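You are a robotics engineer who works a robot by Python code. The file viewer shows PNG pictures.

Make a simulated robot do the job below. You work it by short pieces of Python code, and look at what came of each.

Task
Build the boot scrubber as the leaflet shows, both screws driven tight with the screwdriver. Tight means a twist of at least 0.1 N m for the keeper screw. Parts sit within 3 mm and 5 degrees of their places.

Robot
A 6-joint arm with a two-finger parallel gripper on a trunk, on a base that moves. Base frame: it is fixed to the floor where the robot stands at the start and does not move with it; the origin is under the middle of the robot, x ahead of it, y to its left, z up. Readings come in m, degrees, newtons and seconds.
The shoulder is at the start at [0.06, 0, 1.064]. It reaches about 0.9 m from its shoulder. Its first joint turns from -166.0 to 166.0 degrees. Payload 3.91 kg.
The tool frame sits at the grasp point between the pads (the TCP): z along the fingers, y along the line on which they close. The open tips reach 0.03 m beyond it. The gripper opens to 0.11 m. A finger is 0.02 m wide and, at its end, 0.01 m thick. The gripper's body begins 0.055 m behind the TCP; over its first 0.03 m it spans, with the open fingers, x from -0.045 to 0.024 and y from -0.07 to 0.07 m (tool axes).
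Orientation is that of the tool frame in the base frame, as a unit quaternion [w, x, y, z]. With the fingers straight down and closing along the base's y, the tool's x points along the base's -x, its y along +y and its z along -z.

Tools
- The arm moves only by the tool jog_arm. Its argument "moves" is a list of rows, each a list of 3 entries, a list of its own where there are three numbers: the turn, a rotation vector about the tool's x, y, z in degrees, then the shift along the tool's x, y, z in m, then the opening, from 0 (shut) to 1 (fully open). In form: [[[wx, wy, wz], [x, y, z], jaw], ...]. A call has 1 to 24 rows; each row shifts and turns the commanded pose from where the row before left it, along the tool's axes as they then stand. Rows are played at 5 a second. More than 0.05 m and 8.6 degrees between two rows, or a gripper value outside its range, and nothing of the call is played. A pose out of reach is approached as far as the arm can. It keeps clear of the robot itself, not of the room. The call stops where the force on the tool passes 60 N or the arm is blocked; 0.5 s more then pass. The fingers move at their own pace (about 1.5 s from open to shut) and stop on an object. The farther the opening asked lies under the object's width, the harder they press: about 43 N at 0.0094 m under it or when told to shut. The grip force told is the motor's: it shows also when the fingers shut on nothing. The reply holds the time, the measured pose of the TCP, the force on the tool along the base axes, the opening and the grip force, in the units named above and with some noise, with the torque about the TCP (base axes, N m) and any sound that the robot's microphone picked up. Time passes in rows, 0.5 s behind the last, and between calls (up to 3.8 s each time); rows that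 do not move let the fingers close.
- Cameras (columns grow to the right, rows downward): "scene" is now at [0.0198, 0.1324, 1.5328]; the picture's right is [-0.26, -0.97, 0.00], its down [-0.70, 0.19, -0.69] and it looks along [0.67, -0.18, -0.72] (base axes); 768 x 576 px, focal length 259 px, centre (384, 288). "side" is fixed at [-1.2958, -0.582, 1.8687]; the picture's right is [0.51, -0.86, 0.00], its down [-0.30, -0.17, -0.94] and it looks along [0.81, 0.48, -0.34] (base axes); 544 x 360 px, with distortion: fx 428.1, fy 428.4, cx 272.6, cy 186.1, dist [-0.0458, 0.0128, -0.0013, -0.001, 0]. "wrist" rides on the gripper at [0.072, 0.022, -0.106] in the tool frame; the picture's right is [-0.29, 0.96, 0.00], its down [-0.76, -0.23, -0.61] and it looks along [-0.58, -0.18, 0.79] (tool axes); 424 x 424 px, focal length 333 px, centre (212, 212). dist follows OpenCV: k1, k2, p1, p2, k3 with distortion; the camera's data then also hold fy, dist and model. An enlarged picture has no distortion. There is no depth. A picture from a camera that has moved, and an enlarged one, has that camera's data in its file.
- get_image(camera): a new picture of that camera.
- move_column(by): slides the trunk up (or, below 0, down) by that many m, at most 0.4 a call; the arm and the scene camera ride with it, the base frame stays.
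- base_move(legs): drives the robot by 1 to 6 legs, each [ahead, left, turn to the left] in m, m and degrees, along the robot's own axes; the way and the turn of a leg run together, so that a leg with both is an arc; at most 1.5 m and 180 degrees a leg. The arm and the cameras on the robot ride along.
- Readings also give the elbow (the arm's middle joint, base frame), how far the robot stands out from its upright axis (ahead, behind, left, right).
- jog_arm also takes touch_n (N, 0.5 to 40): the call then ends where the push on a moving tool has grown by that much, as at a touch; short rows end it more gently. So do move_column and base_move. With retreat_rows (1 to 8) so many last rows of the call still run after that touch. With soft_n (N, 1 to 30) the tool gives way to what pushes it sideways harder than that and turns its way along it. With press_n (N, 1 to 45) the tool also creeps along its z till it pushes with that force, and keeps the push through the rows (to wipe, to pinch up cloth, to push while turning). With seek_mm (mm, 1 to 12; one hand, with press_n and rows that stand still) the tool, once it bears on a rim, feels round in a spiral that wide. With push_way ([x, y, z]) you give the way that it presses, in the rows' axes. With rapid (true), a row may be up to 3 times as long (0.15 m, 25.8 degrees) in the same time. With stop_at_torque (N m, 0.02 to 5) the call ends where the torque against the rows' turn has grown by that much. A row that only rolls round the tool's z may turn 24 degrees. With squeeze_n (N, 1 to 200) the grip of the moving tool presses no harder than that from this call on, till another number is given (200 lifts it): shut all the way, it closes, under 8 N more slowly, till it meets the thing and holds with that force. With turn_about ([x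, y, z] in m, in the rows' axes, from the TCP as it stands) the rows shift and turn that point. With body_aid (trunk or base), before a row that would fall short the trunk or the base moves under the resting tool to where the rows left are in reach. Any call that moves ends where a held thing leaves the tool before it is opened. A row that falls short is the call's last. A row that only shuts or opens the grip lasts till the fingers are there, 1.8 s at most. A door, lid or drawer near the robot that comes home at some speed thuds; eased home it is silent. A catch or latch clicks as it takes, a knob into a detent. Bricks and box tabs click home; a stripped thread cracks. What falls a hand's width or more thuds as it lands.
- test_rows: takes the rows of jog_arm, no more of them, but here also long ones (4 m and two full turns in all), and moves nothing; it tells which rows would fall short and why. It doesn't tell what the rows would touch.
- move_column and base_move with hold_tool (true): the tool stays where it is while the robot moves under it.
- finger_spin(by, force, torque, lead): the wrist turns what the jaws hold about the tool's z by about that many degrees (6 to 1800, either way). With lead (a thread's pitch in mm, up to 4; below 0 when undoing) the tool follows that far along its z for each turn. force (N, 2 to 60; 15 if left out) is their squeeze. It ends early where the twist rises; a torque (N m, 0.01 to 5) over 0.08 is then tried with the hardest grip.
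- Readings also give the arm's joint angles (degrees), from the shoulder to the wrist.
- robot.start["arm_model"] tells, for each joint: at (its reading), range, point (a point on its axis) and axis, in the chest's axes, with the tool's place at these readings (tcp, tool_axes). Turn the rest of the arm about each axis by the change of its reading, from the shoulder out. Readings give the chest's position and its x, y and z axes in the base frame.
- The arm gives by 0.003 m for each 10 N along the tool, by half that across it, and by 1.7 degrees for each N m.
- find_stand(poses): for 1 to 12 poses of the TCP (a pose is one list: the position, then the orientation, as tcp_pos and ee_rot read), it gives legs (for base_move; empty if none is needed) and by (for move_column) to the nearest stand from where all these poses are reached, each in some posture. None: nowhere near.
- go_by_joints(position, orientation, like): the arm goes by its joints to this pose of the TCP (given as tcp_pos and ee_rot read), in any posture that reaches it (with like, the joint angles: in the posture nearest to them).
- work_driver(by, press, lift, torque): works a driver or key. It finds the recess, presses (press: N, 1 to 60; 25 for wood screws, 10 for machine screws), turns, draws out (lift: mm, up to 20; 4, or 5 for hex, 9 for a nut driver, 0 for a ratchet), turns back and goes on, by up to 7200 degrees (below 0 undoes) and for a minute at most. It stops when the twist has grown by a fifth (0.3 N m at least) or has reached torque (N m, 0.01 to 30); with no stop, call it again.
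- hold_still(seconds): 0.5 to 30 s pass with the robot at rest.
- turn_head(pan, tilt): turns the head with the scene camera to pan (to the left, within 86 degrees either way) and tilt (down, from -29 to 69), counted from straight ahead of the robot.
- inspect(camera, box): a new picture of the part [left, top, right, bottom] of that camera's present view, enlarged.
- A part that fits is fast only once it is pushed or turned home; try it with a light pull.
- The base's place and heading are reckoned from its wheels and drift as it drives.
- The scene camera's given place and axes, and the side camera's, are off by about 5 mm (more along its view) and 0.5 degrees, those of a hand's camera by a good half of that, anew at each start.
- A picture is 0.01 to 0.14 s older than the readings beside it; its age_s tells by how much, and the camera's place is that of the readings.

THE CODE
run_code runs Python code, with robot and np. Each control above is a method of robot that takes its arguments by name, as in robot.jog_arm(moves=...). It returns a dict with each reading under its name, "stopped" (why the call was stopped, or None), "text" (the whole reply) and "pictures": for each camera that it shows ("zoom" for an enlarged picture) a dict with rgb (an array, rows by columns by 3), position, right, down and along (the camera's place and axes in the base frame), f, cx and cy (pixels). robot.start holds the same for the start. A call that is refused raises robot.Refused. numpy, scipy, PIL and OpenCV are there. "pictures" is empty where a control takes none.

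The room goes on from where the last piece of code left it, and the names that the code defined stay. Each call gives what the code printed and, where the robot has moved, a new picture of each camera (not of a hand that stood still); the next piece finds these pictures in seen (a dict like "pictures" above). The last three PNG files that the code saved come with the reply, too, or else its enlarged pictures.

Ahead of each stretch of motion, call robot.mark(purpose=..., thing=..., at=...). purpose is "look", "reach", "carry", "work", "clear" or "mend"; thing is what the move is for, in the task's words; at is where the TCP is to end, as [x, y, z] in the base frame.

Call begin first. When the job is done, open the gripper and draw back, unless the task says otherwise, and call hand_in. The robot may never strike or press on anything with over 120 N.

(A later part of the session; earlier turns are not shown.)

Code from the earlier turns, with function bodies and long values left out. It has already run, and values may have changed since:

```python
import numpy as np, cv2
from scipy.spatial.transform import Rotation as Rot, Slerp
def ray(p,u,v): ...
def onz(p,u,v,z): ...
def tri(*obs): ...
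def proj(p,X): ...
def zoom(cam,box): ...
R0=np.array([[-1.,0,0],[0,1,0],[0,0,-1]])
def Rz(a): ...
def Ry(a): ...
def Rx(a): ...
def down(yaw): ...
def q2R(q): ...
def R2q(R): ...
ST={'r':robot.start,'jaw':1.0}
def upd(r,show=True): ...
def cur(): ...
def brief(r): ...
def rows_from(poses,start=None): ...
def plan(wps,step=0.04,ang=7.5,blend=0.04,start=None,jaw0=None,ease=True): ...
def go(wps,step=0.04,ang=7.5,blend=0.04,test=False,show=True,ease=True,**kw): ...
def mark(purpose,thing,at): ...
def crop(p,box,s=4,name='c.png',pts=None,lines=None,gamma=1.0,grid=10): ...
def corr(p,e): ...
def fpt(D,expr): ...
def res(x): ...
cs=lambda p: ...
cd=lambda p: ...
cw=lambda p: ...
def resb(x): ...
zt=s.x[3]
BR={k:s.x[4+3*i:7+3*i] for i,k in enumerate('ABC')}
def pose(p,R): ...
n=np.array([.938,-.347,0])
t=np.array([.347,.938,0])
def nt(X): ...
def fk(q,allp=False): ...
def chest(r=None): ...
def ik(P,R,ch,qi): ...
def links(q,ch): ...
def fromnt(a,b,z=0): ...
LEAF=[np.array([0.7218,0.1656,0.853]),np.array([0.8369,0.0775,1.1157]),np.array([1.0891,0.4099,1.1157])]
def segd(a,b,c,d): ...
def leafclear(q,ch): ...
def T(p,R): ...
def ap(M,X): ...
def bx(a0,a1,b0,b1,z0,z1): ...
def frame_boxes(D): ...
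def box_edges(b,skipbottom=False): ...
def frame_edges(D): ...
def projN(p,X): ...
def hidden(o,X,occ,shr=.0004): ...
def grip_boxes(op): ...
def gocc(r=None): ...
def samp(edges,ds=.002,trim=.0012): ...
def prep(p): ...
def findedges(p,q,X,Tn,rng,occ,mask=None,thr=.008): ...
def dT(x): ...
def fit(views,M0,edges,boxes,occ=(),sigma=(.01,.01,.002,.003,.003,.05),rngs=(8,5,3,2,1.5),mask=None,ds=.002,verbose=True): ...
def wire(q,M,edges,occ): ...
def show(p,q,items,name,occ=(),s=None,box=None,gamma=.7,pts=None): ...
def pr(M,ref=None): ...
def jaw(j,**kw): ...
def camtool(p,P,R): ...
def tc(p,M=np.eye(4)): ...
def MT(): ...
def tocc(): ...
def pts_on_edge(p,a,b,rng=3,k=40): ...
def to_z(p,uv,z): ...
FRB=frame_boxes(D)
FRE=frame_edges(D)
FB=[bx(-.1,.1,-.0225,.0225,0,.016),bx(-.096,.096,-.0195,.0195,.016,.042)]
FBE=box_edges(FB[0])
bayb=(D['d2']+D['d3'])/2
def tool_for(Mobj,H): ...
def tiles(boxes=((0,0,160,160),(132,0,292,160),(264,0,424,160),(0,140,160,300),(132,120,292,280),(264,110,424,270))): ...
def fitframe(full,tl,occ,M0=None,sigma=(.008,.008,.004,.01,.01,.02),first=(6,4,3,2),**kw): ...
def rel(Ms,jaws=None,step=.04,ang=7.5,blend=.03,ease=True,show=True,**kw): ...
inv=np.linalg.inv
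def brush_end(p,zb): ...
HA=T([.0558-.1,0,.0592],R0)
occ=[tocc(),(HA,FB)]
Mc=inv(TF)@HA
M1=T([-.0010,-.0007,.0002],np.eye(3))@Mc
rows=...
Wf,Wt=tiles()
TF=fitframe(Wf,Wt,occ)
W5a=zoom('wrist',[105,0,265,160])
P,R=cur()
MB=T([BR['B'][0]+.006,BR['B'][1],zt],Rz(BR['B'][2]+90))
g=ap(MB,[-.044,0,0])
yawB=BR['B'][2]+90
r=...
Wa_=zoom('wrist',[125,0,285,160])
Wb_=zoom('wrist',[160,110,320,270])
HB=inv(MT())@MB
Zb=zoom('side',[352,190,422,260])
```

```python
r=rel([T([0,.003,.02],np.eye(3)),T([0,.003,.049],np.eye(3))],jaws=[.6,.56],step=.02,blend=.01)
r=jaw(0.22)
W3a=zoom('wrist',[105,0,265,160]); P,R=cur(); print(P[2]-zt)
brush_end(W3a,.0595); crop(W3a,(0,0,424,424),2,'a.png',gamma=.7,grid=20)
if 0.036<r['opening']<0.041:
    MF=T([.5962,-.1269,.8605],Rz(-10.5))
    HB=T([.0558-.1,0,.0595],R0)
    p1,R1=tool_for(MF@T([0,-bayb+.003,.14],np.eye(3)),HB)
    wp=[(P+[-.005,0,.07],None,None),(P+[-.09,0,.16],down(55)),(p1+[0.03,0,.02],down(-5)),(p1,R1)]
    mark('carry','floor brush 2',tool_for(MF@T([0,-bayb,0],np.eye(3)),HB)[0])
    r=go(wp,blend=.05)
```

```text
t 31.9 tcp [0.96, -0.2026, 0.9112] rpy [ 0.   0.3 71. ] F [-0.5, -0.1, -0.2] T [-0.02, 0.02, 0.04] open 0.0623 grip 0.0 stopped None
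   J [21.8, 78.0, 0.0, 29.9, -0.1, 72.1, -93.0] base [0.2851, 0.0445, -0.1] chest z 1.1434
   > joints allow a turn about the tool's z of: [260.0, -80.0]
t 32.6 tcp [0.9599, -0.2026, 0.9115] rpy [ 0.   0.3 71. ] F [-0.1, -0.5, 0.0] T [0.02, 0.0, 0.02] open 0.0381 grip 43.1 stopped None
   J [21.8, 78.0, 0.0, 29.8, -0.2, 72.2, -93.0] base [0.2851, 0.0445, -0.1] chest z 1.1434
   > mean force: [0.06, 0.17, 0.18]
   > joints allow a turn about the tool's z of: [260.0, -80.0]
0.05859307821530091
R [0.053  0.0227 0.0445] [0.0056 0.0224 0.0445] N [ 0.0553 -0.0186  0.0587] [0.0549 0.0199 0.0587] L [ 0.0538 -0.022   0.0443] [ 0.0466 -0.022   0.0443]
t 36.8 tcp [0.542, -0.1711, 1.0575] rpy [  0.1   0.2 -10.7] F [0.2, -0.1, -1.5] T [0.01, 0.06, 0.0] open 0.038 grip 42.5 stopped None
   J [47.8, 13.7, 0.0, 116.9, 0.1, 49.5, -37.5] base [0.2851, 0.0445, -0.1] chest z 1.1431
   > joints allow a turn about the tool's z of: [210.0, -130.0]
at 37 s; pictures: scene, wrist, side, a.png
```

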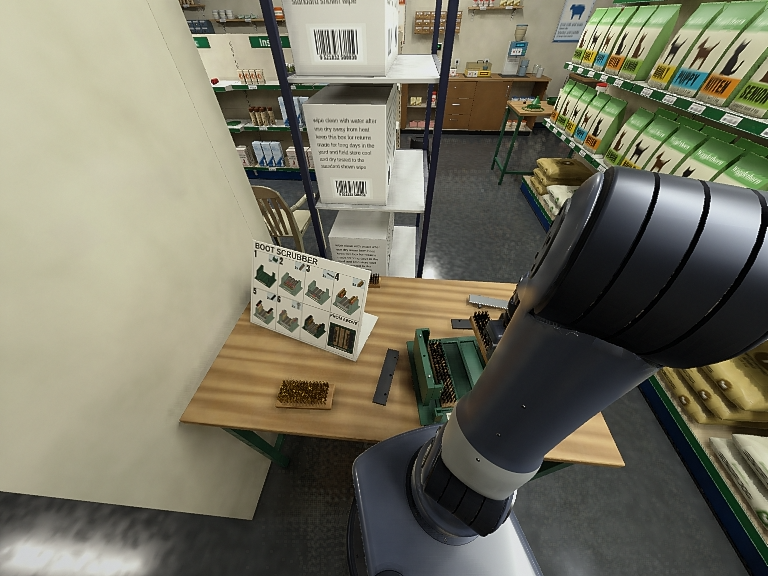

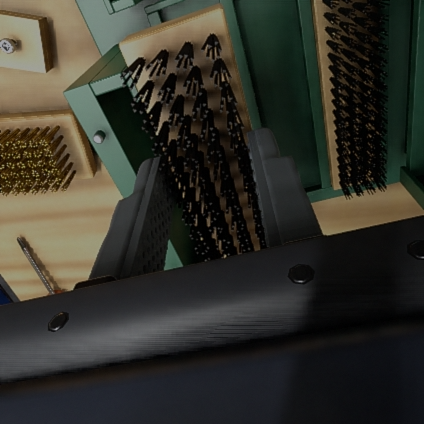

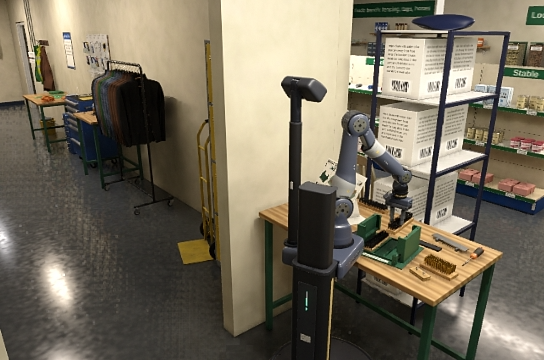

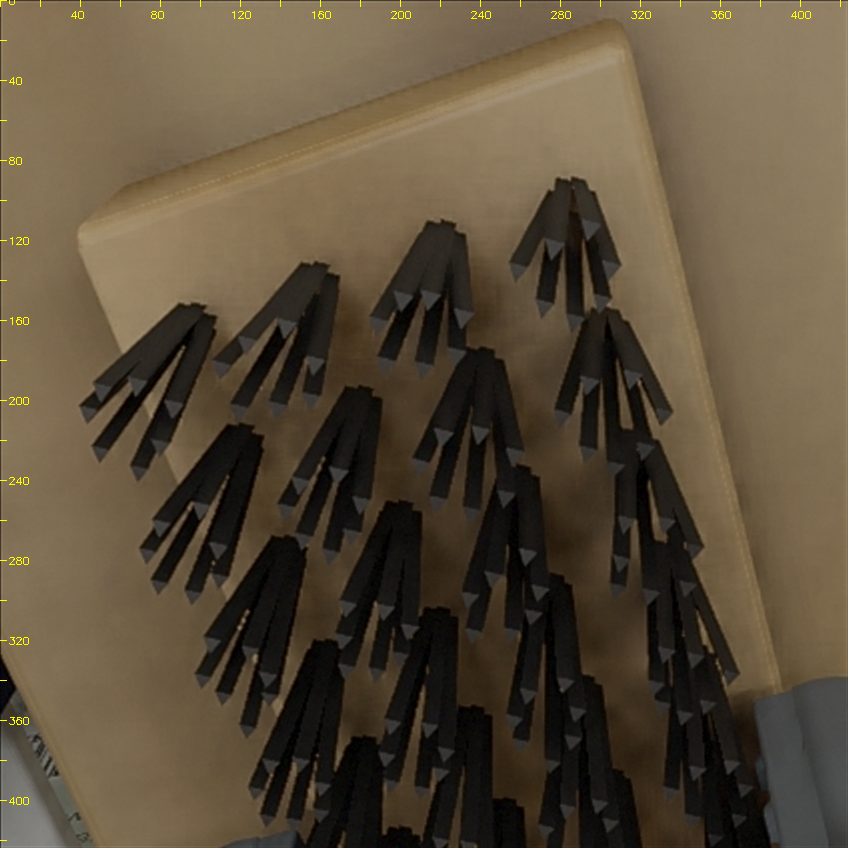

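```python
W4a=zoom('wrist',[105,0,265,160])
eN=pts_on_edge(W4a,(75,89),(285,14),4); zb=.0593; print(eN,to_z(W4a,eN[0],zb-.0008),to_z(W4a,eN[1],zb-.0008))
xe=(to_z(W4a,eN[0],zb-.0008)[0]+to_z(W4a,eN[1],zb-.0008)[0])/2
HB=T([xe-.1,0,zb],R0)
Wf,Wt=tiles(); M_A=T([0,bayb,0],np.eye(3))
occ=[tocc(),(HB,FB),(inv(MT())@MF@M_A,FB)]
TF=fitframe(Wf,Wt,occ)
print('frame in base',pr(MT()@TF),'brush in frame',pr(HB,TF))
show(Wf,tc(Wf),[(TF,FRE,FRB),(HB,FBE,FB),(TF@M_A,FBE,FB)],'a.png',occ=[tocc()],gamma=.55)
d_=pr(MT()@TF,MF)[0]
if np.abs(d_).max()<4:
    Md=T([0,-bayb,.017],Rx(-3))
    r=rel([TF@Md@inv(HB)],step=.03)
    Wf,Wt=tiles(); occ=[tocc(),(HB,FB),(inv(MT())@MF@M_A,FB)]; TF=fitframe(Wf,Wt,occ)
    print('frame in base',pr(MT()@TF),'brush in frame',pr(HB,TF))
    W5a=zoom('wrist',[105,0,265,160])
    show(Wf,tc(Wf),[(TF,FRE,FRB),(HB,FBE,FB),(TF@M_A,FBE,FB)],'c.png',occ=[tocc()],gamma=.55)
    show(W5a,tc(W5a),[(TF,FRE,FRB),(HB,FBE,FB)],'b.png',occ=[tocc()],gamma=.55)
```

```text
(array([74.7932, 88.4085]), array([285.2914,  14.8338]), 0.050065857113506154) [ 0.0569 -0.018   0.0585] [0.0567 0.0185 0.0585]
fit n 451 med 0.15 d mm [ 1.26  0.65 -0.62] deg [-0.2   0.13  0.02]
fit n 522 med 0.2 d mm [-0.02  0.07 -0.24] deg [ 0.17  0.01 -0.02]
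frame in base (array([ 597.6, -126.4,  859.6]), array([ -0.03,   0.15, -10.5 ])) brush in frame (array([ -3.9, -54.2, 138.3]), array([ 0.12,  0.09, -0.17]))
t 38.4 tcp [0.548, -0.1736, 0.9371] rpy [ -3.2  -0.2 -10.3] F [-0.1, 0.0, -2.0] T [0.02, 0.07, -0.01] open 0.038 grip 42.9 stopped None
   J [45.4, 34.4, 0.0, 121.6, -6.7, 22.2, -29.2] base [0.2851, 0.0445, -0.1] chest z 1.1431
   > joints allow a turn about the tool's z of: [200.0, -140.0]
fit n 331 med 0.38 d mm [ 2.64 -0.08  1.16] deg [-0.17 -1.02  0.  ]
fit n 342 med 0.43 d mm [-0.2   0.12 -0.07] deg [ 0.08 -0.    0.14]
frame in base (array([ 598.6, -127.3,  861.6]), array([ -0.09,  -1.02, -10.36])) brush in frame (array([  2.2, -58. ,  16.3]), array([-3.11,  0.85,  0.04]))
at 38 s; pictures: scene, wrist, side, a.png, c.png, b.png
```

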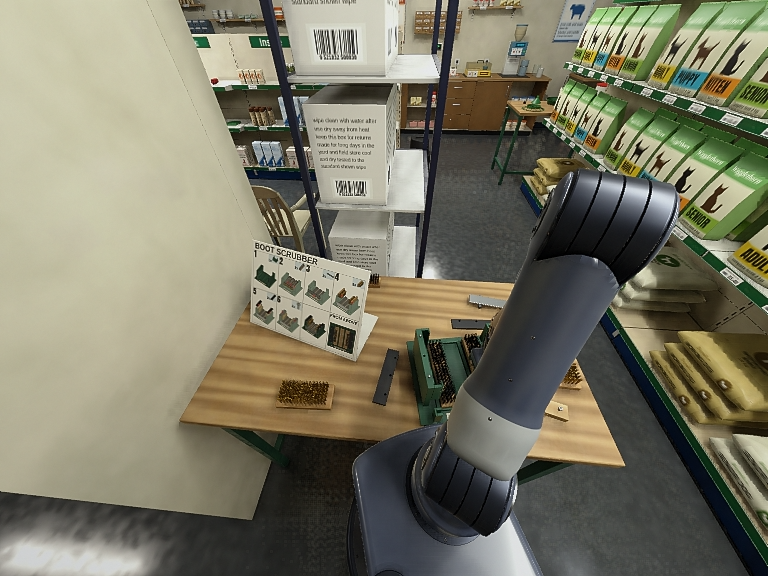

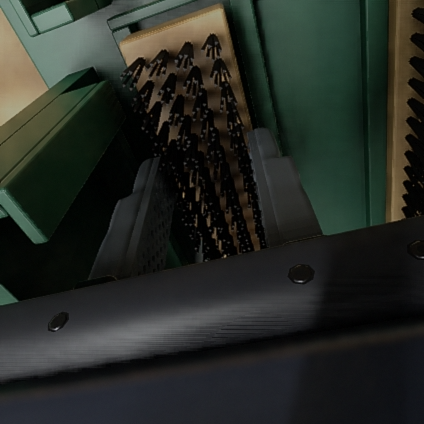

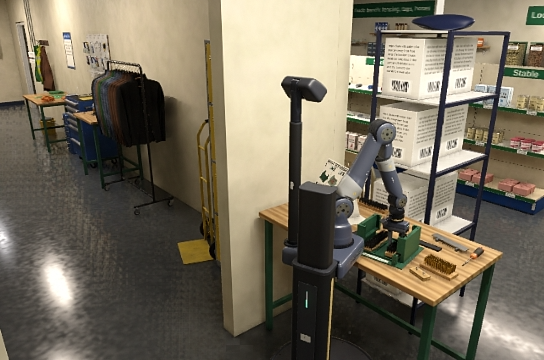

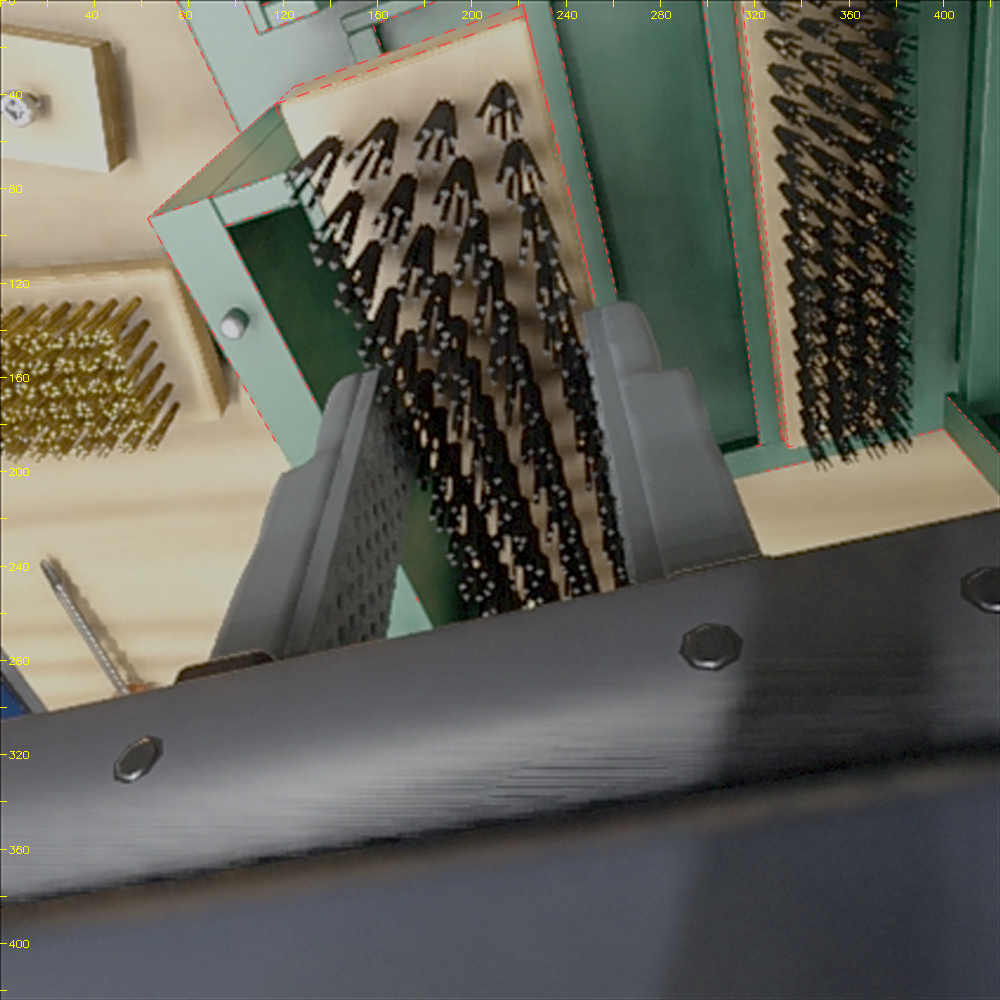

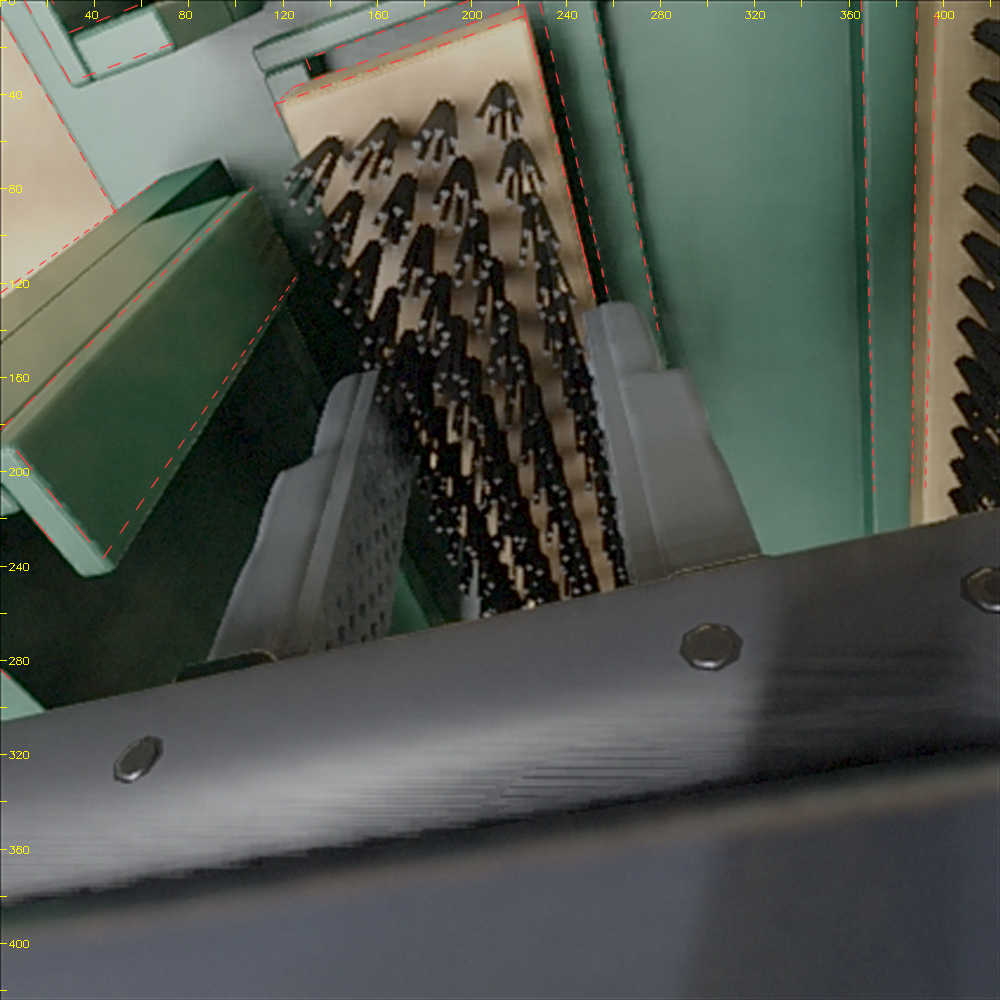

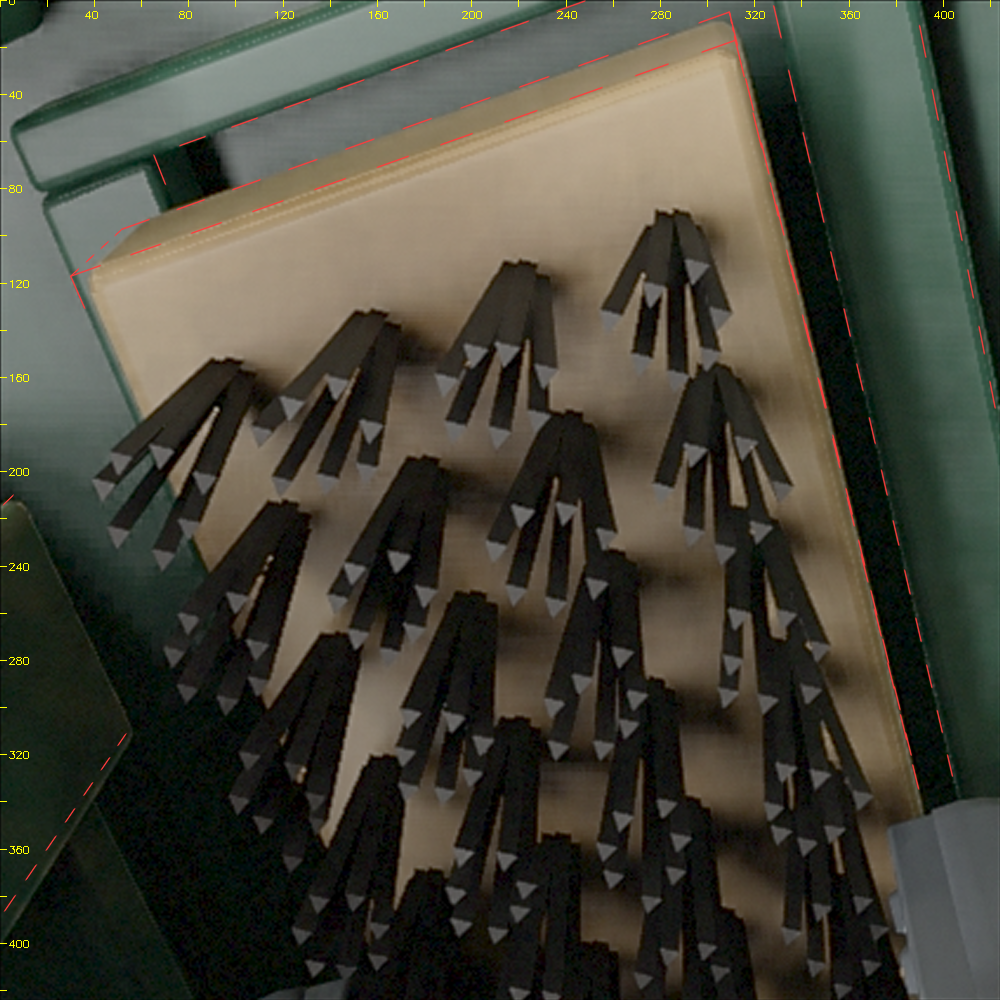

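```python
def fitframe(full,tl,occ,M0=None,sigma=(.008,.008,.003,.0012,.0012,.02),first=(6,4,3,2),verbose=False,**kw):
    M0=np.linalg.inv(MT())@MF if M0 is None else M0
    M1=fit([(full,tc(full))],M0,FRE,FRB,occ=occ,sigma=sigma,rngs=first,verbose=verbose,**kw) if first else M0
    M1[:3,:3]=M0[:3,:3]@Rz(Rot.from_matrix(M0[:3,:3].T@M1[:3,:3]).as_euler('xyz',degrees=True)[2])
    return fit([(p,tc(p)) for p in tl],M1,FRE,FRB,occ=occ,sigma=sigma,rngs=(6,4,3,2,1.5),verbose=verbose,**kw)
MF=T([.597,-.1267,.860],Rz(-10.5))
TF=fitframe(Wf,Wt,occ,verbose=True)
print('frame in base',pr(MT()@TF),'brush in frame',pr(HB,TF))
show(Wf,tc(Wf),[(TF,FRE,FRB),(HB,FBE,FB),(TF@M_A,FBE,FB)],'c.png',occ=[tocc()],gamma=.55)
show(W5a,tc(W5a),[(TF,FRE,FRB),(HB,FBE,FB)],'b.png',occ=[tocc()],gamma=.55);
```

```text
fit n 352 med 0.34 d mm [ 1.13 -0.03  0.29] deg [-0.03  0.01  0.25]
fit n 442 med 0.5 d mm [ 0.37 -0.02  0.25] deg [-0.03 -0.06 -0.18]
frame in base (array([ 598.5, -127. ,  860.5]), array([ -0.03,  -0.06, -10.44])) brush in frame (array([  2.2, -58.2,  17.5]), array([-3.17, -0.12,  0.11]))
at 38 s; pictures: c.png, b.png
```

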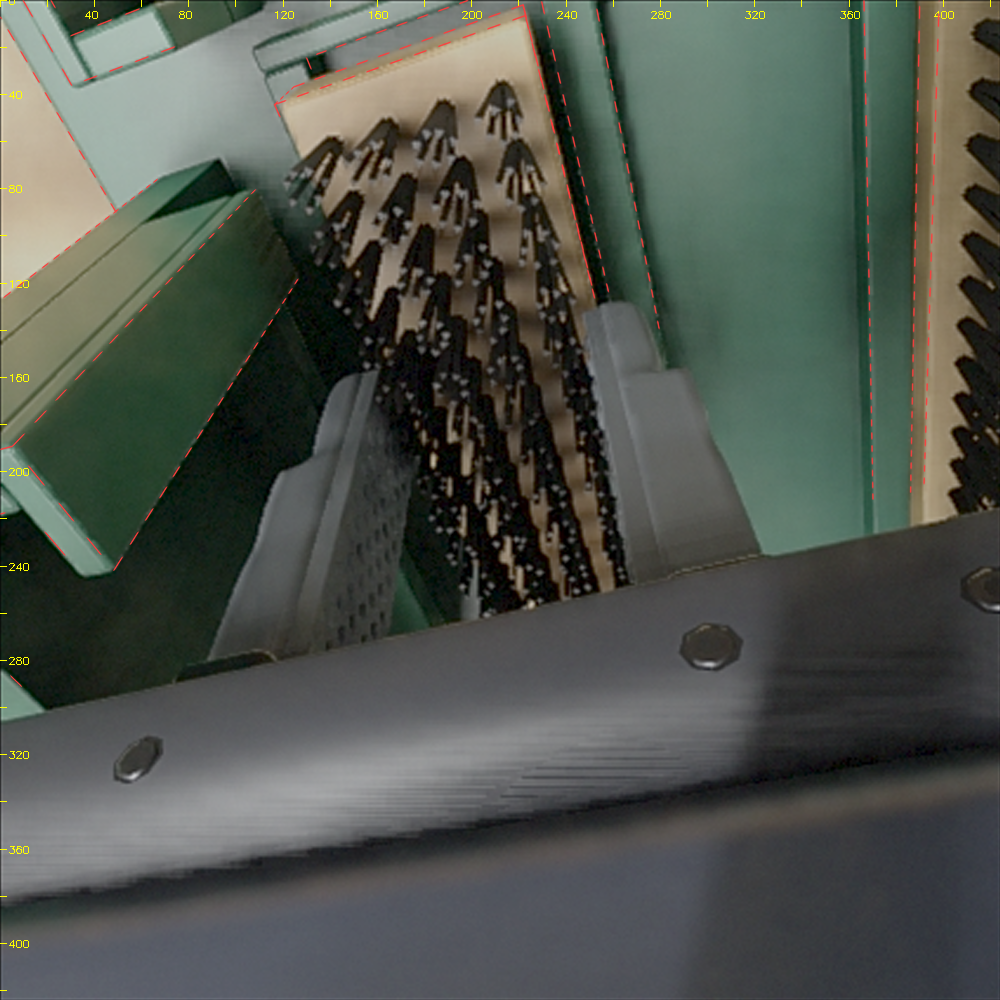

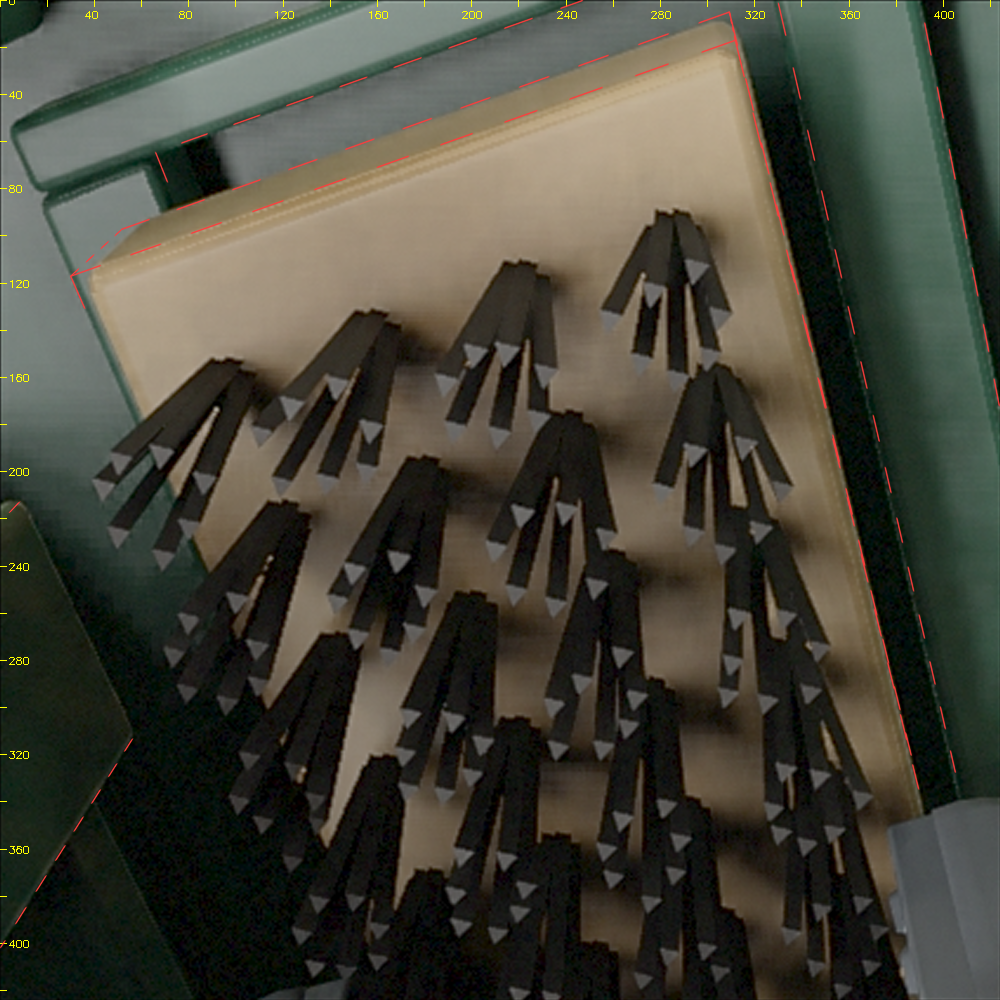

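```python
Md=T([-.0001,-bayb-.0002,.0135],Rx(-3))
r=rel([TF@Md@inv(HB)],step=.003,touch_n=4)
Wf,Wt=tiles(); occ=[tocc(),(HB,FB),(inv(MT())@MF@M_A,FB)]; TF=fitframe(Wf,Wt,occ)
print('frame in base',pr(MT()@TF),'brush in frame',pr(HB,TF))
W5a=zoom('wrist',[105,0,265,160])
show(W5a,tc(W5a),[(TF,FRE,FRB),(HB,FBE,FB)],'b.png',occ=[tocc()],gamma=.55);
```

```text
t 39.5 tcp [0.5463, -0.1699, 0.9346] rpy [ -3.2  -0.2 -10.3] F [0.9, -0.5, -1.3] T [0.0, 0.06, 0.02] open 0.038 grip 42.9 stopped None
   J [45.2, 34.7, 0.0, 122.3, -7.0, 21.2, -28.6] base [0.2851, 0.0445, -0.1] chest z 1.1431
   > joints allow a turn about the tool's z of: [200.0, -140.0]
frame in base (array([ 598.2, -126.4,  859.8]), array([ -0.1 ,   0.05, -10.26])) brush in frame (array([  0.1, -55.5,  15.6]), array([-3.11, -0.22, -0.07]))
at 40 s; pictures: scene, wrist, side, b.png
```

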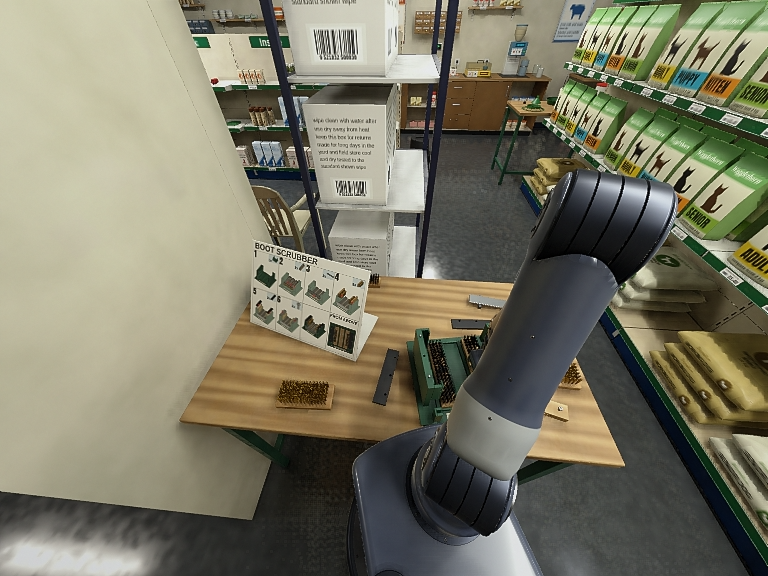

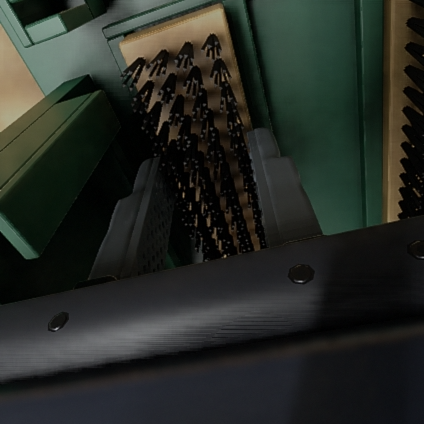

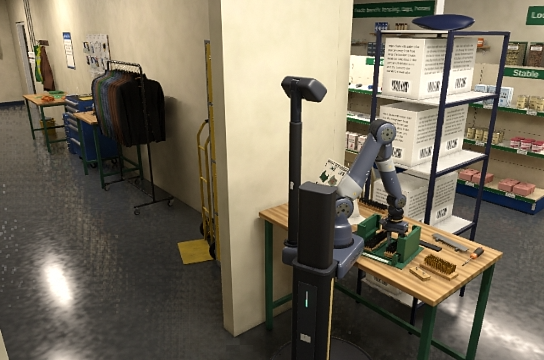

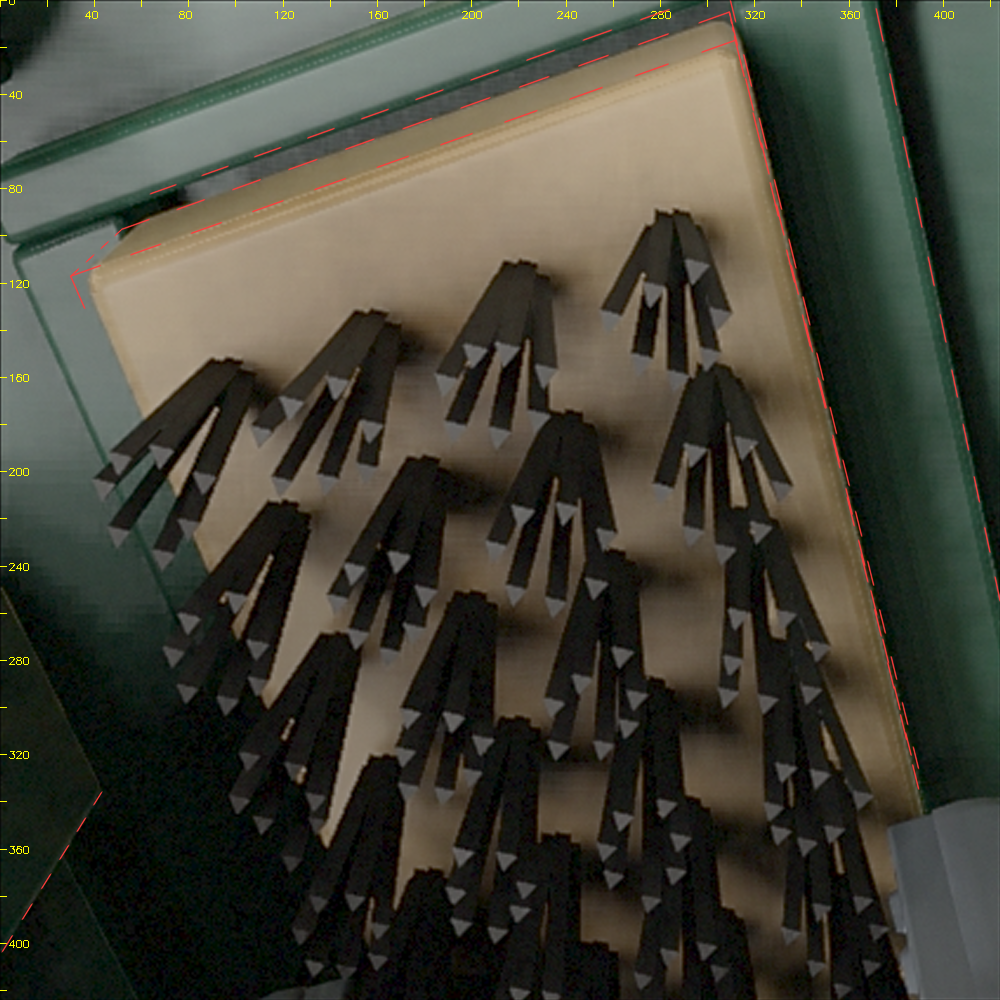

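```python
def objsteps(TF,H,deltas,**kw):
    Mc=inv(TF)@H
    ps=[]
    for d_ in deltas:
        M=TF@T(d_,np.eye(3))@Mc@inv(H); ps.append((M[:3,3],M[:3,:3],ST['jaw']))
    return upd(robot.jog_arm(moves=rows_from(ps,(np.zeros(3),np.eye(3))),**kw))
r=objsteps(TF,HB,[[.0001,-.0008,-z] for z in (.002,.004,.006,.008,.010,.012,.0135,.0145)],touch_n=4)
Wf,Wt=tiles(); occ=[tocc(),(HB,FB),(inv(MT())@MF@M_A,FB)]; TF=fitframe(Wf,Wt,occ)
print('frame in base',pr(MT()@TF),'brush in frame',pr(HB,TF))
W5a=zoom('wrist',[105,0,265,160])
show(W5a,tc(W5a),[(TF,FRE,FRB),(HB,FBE,FB)],'b.png',occ=[tocc()],gamma=.55);
```

```text
t 41.5 tcp [0.5461, -0.1709, 0.9234] rpy [ -3.1  -0.2 -10.2] F [-0.1, 0.1, -1.1] T [0.07, 0.07, 0.05] open 0.038 grip 43.6 stopped stopped in row 7: the force on the tool changed by as much as was asked; the commanded pose now lies on the row's line, as far along as the tool got
   J [45.4, 36.9, 0.0, 122.1, -7.6, 19.3, -28.2] base [0.2851, 0.0445, -0.1] chest z 1.1431
   > joints allow a turn about the tool's z of: [200.0, -140.0]
   > stopped in row 7: the force on the tool changed by as much as was asked; the commanded pose now lies on the row's line, as far along as the tool got
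frame in base (array([ 597.7, -126.2,  859.2]), array([ -0.08,   0.1 , -10.08])) brush in frame (array([  0.3, -56.3,   5. ]), array([-3.01, -0.26, -0.13]))
at 41 s; pictures: scene, wrist, side, b.png
```

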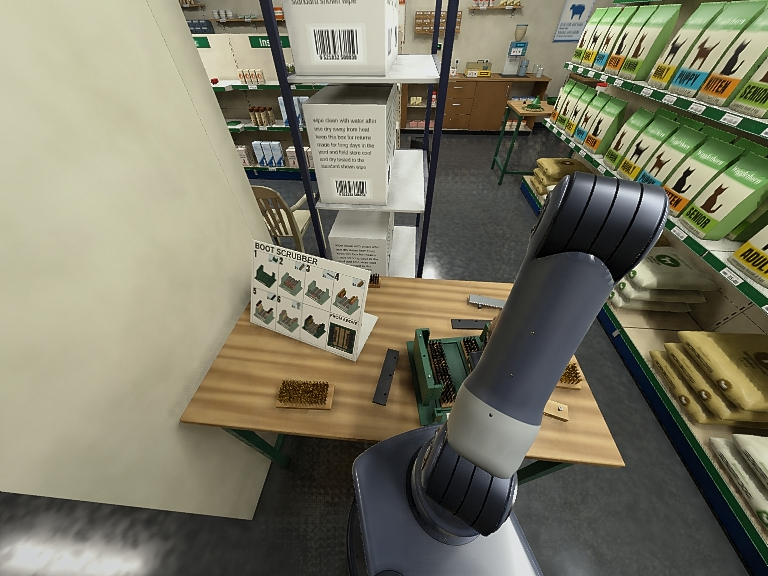

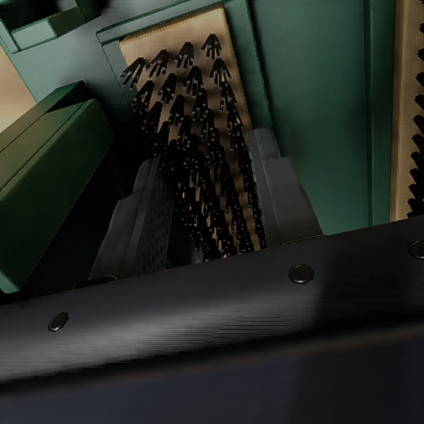

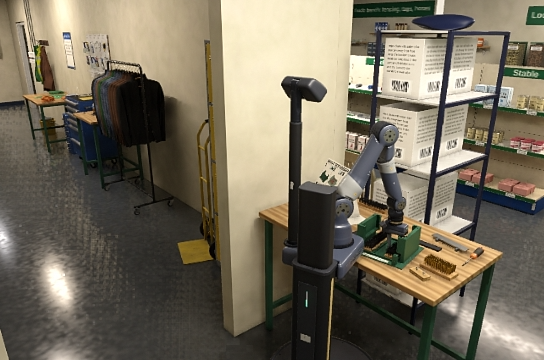

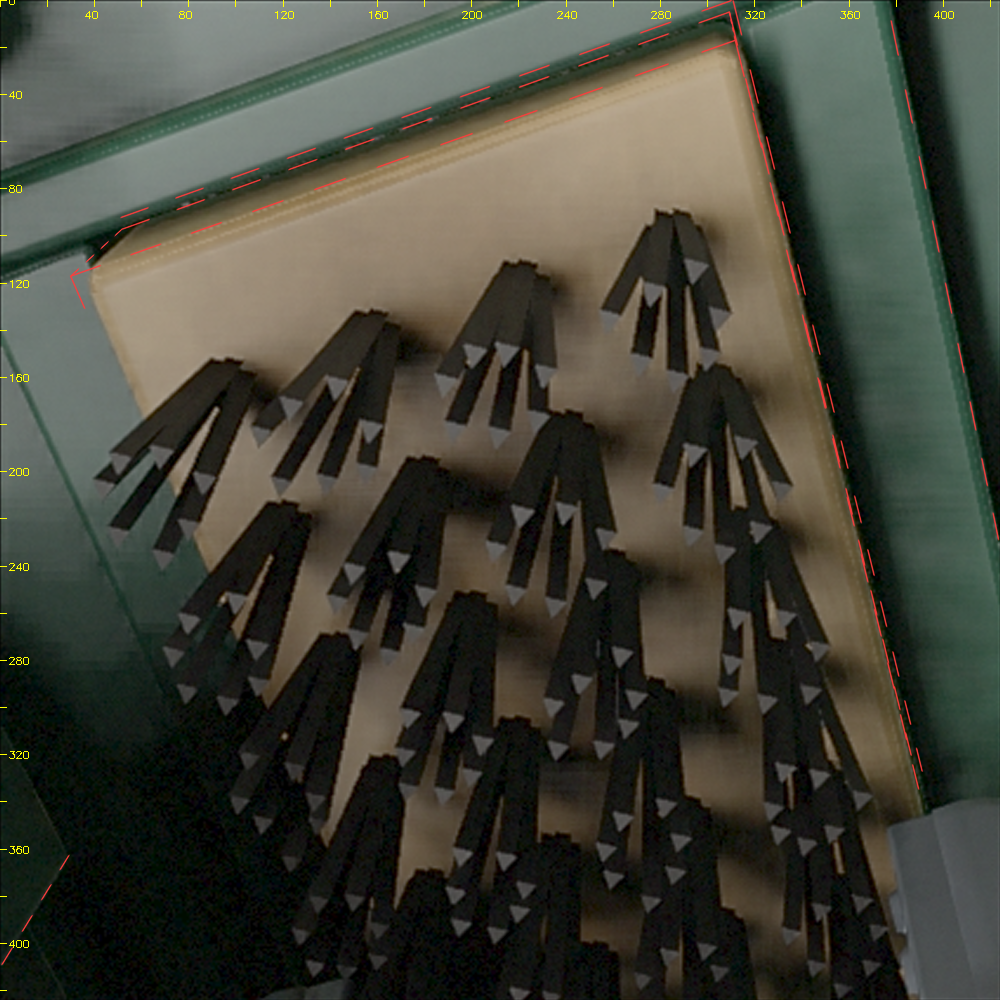

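```python
zt=.8515
OFF=np.array([.005,.001,0])
def boxdist(X,M,boxes):
    L=ap(inv(M),X); d=np.full(len(X),9.)
    for lo,hi in boxes:
        q=np.maximum(lo-L,L-hi); d=np.minimum(d,np.linalg.norm(np.maximum(q,0),axis=1)+np.minimum(q.max(1),0))
    return d
def surf(boxes,ds=.008):
    out=[]
    for lo,hi in boxes:
        ax=[np.linspace(lo[k],hi[k],max(2,int(np.ceil((hi[k]-lo[k])/ds))+1)) for k in range(3)]
        G=np.stack(np.meshgrid(*ax,indexing='ij'),-1).reshape(-1,3)
        out.append(G[((G==lo)|(G==hi)).any(1)])
    return np.vstack(out)
def hand_boxes(op):
    B=[bx(-.024,.024,-.055,.055,-.072,-.055),bx(-.027,.027,-.056,.056,-.105,-.07),bx(-.045,-.024,-.03,.03,-.105,-.058),bx(.06,.102,0,.048,-.135,-.09)]
    for s in (1,-1): B+=[bx(-.01,.01,s*op/2,s*(op/2+.011),0,.03),bx(-.011,.011,s*op/2,s*(op/2+.016),-.066,.006)]
    return B
def leaf_obs(off):
    a,b,c=[x+off for x in LEAF]; ex=(c-b)/np.linalg.norm(c-b); ey=(b-a)-((b-a)@ex)*ex; h=np.linalg.norm(ey); ey/=h
    return (T(a,np.array([ex,ey,np.cross(ex,ey)]).T),[bx(0,.42,0,h,-.002,.002)])
MNT=T([0,0,0],np.array([n,t,[0,0,1]]).T/np.array([np.linalg.norm(n),np.linalg.norm(t),1]))
def world(off=OFF):
    return {'leaf':leaf_obs(off),'rack':(T(off,np.eye(3))@MNT,[bx(1.11,1.6,.16,.66,0,2)]),'table':(T(off,np.eye(3))@MNT,[bx(.40,1.01,-.295,.856,zt-.035,zt)]),
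            'wall':(T(off,np.eye(3))@MNT,[bx(.22,2,.90,1.1,0,2.5)]),'frame':(MF,FRB+[bx(u*.06-.003,u*.06+.003,s*.1167-.003,s*.1167+.003,.12,.129) for u in(1,-1) for s in (1,-1)])}
def check(poses,held=None,ch=None,qi=None,extra=None,op=None,verbose=True,every=1):
    ch=ch or chest(); q=np.array(qi if qi is not None else ST['r']['joint angles']); W=world(); W.update(extra or {}); best={}; Q=[]
    for i,(p,R,j) in enumerate(poses):
        q,er=ik(p,R,ch,q); Q.append(np.r_[q,er]); M=T(p,R)
        if i%every and i!=len(poses)-1: continue
        s_,e_,f_,w_,p_=links(q,ch); u=np.linspace(0,1,12)[:,None]; z=R[:,2]
        parts={'hand':(ap(M,surf(hand_boxes(max(j*.11,op or 0)))),0),'wrist':(np.vstack([p-z*.12+u*(w_-(p-z*.12))]),.048),'fore':(np.vstack([f_+u*(w_-f_),e_+u*(f_-e_)]),.052),'upper':(s_+u*(e_-s_),.07)}
        if held is not None: parts['held']=(ap(M@held[0],surf(held[1])),0)
        for pn,(X,rad) in parts.items():
            for wn,(Mw,B) in W.items():
                d_=boxdist(X,Mw,B).min()-rad
                if d_<best.get((pn,wn),(9,))[0]: best[(pn,wn)]=(round(float(d_),4),i)
    Q=np.array(Q)
    if verbose:
        print('rows',len(poses),'ik err max',Q[:,7].max().round(1),'J min',Q[:,:7].min(0).round(0),'max',Q[:,:7].max(0).round(0),'end',Q[-1,:7].round(0),'maxstep',np.abs(np.diff(Q[:,:7],axis=0)).max().round(0) if len(Q)>1 else 0)
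        print('  ',{k:v for k,v in best.items() if v[0]<.05})
    return Q
MC=T([1.069,.096,zt],Rz(70.8))
def grasp_pitched(Mo,xoff,ztip,pit,flip):
    # flip: tool x toward the object's +x; pit>0: fingers point toward +x
    R=Mo[:3,:3]@Ry(-pit)@(down(180) if flip else R0)
    tip=ap(Mo,[xoff,0,ztip]); return tip-.03*R[:,2],R
pg,Rg_=grasp_pitched(MC,-.055,.028,30,True); print(pg,Rg_[:,2],Rg_[:,0])
P,R=cur()
Rmid=Slerp([0,1],Rot.from_matrix([down(-10),Rg_]))
wpC=[(P-R[:,2]*.14,down(-12),.45),([.80,-.17,1.07],Rmid(.6).as_matrix(),.55),(pg-Rg_[:,2]*.10+[-.01,-.01,.0],Rg_,.62),(pg-Rg_[:,2]*.045,Rg_,.62)]
Q=check(plan(wpC+[(pg,Rg_,.56)],blend=.05),op=.04)
```

```text
[1.046  0.0299 0.9055] [ 0.1644  0.4722 -0.866 ] [0.2848 0.8179 0.5   ]
rows 23 ik err max 0.0 J min [  9.  15.   0.  21.  -5.  23. -34.] max [ 46.  85.   0. 122.  31.  78.  90.] end [ 9. 85.  0. 21. 31. 71. 90.] maxstep 9.0
   {('hand', 'table'): (0.023, 22), ('hand', 'frame'): (0.0063, 0), ('wrist', 'frame'): (0.0461, 0)}
at 41 s; pictures: none, as the robot has not moved
```

```python
P,R=cur()
mark('clear','floor brush 2',P-R[:,2]*.12)
r=jaw(0.41)
r=go([(P-R[:,2]*.07,None,.41)],ease=False,step=.025,show=False)
if not r['stopped']:
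    mark('reach','floor brush 3',pg)
    r=go(wpC,blend=.05)
Wa_=zoom('wrist',[125,0,285,160]); Wb_=zoom('wrist',[140,120,300,280])
HC=inv(MT())@MC; print(pr(HC))
show(Wa_,tc(Wa_),[(HC,FBE,FB[:1])],'a.png',occ=[tocc()]);show(Wb_,tc(Wb_),[(HC,FBE,FB[:1])],'b.png',occ=[tocc()]);
```

```text
t 42.0 tcp [0.5446, -0.1706, 0.9235] rpy [ -3.1  -0.  -10.2] F [0.1, 0.4, -0.4] T [0.02, 0.02, -0.03] open 0.0453 grip 0.0 stopped None
   J [45.5, 37.0, 0.0, 122.1, -7.6, 19.2, -28.3] base [0.2851, 0.0445, -0.1] chest z 1.1431
   > mean force: [0.28, -0.14, -0.82]
   > joints allow a turn about the tool's z of: [200.0, -140.0]
t 48.1 tcp [1.0372, 0.0058, 0.9444] rpy [  -0.2   30.3 -109.6] F [0.4, -0.3, -0.1] T [-0.02, -0.02, 0.02] open 0.0677 grip 0.2 stopped None
   J [11.6, 79.7, 0.0, 25.0, 31.3, 73.5, 89.0] base [0.2851, 0.0445, -0.1] chest z 1.1437
   > joints allow a turn about the tool's z of: [80.0, -260.0]
(array([ 35.8,   0.3, 128.4]), array([179.94, -30.25,  -0.28]))
at 48 s; pictures: scene, wrist, side, a.png, b.png
```

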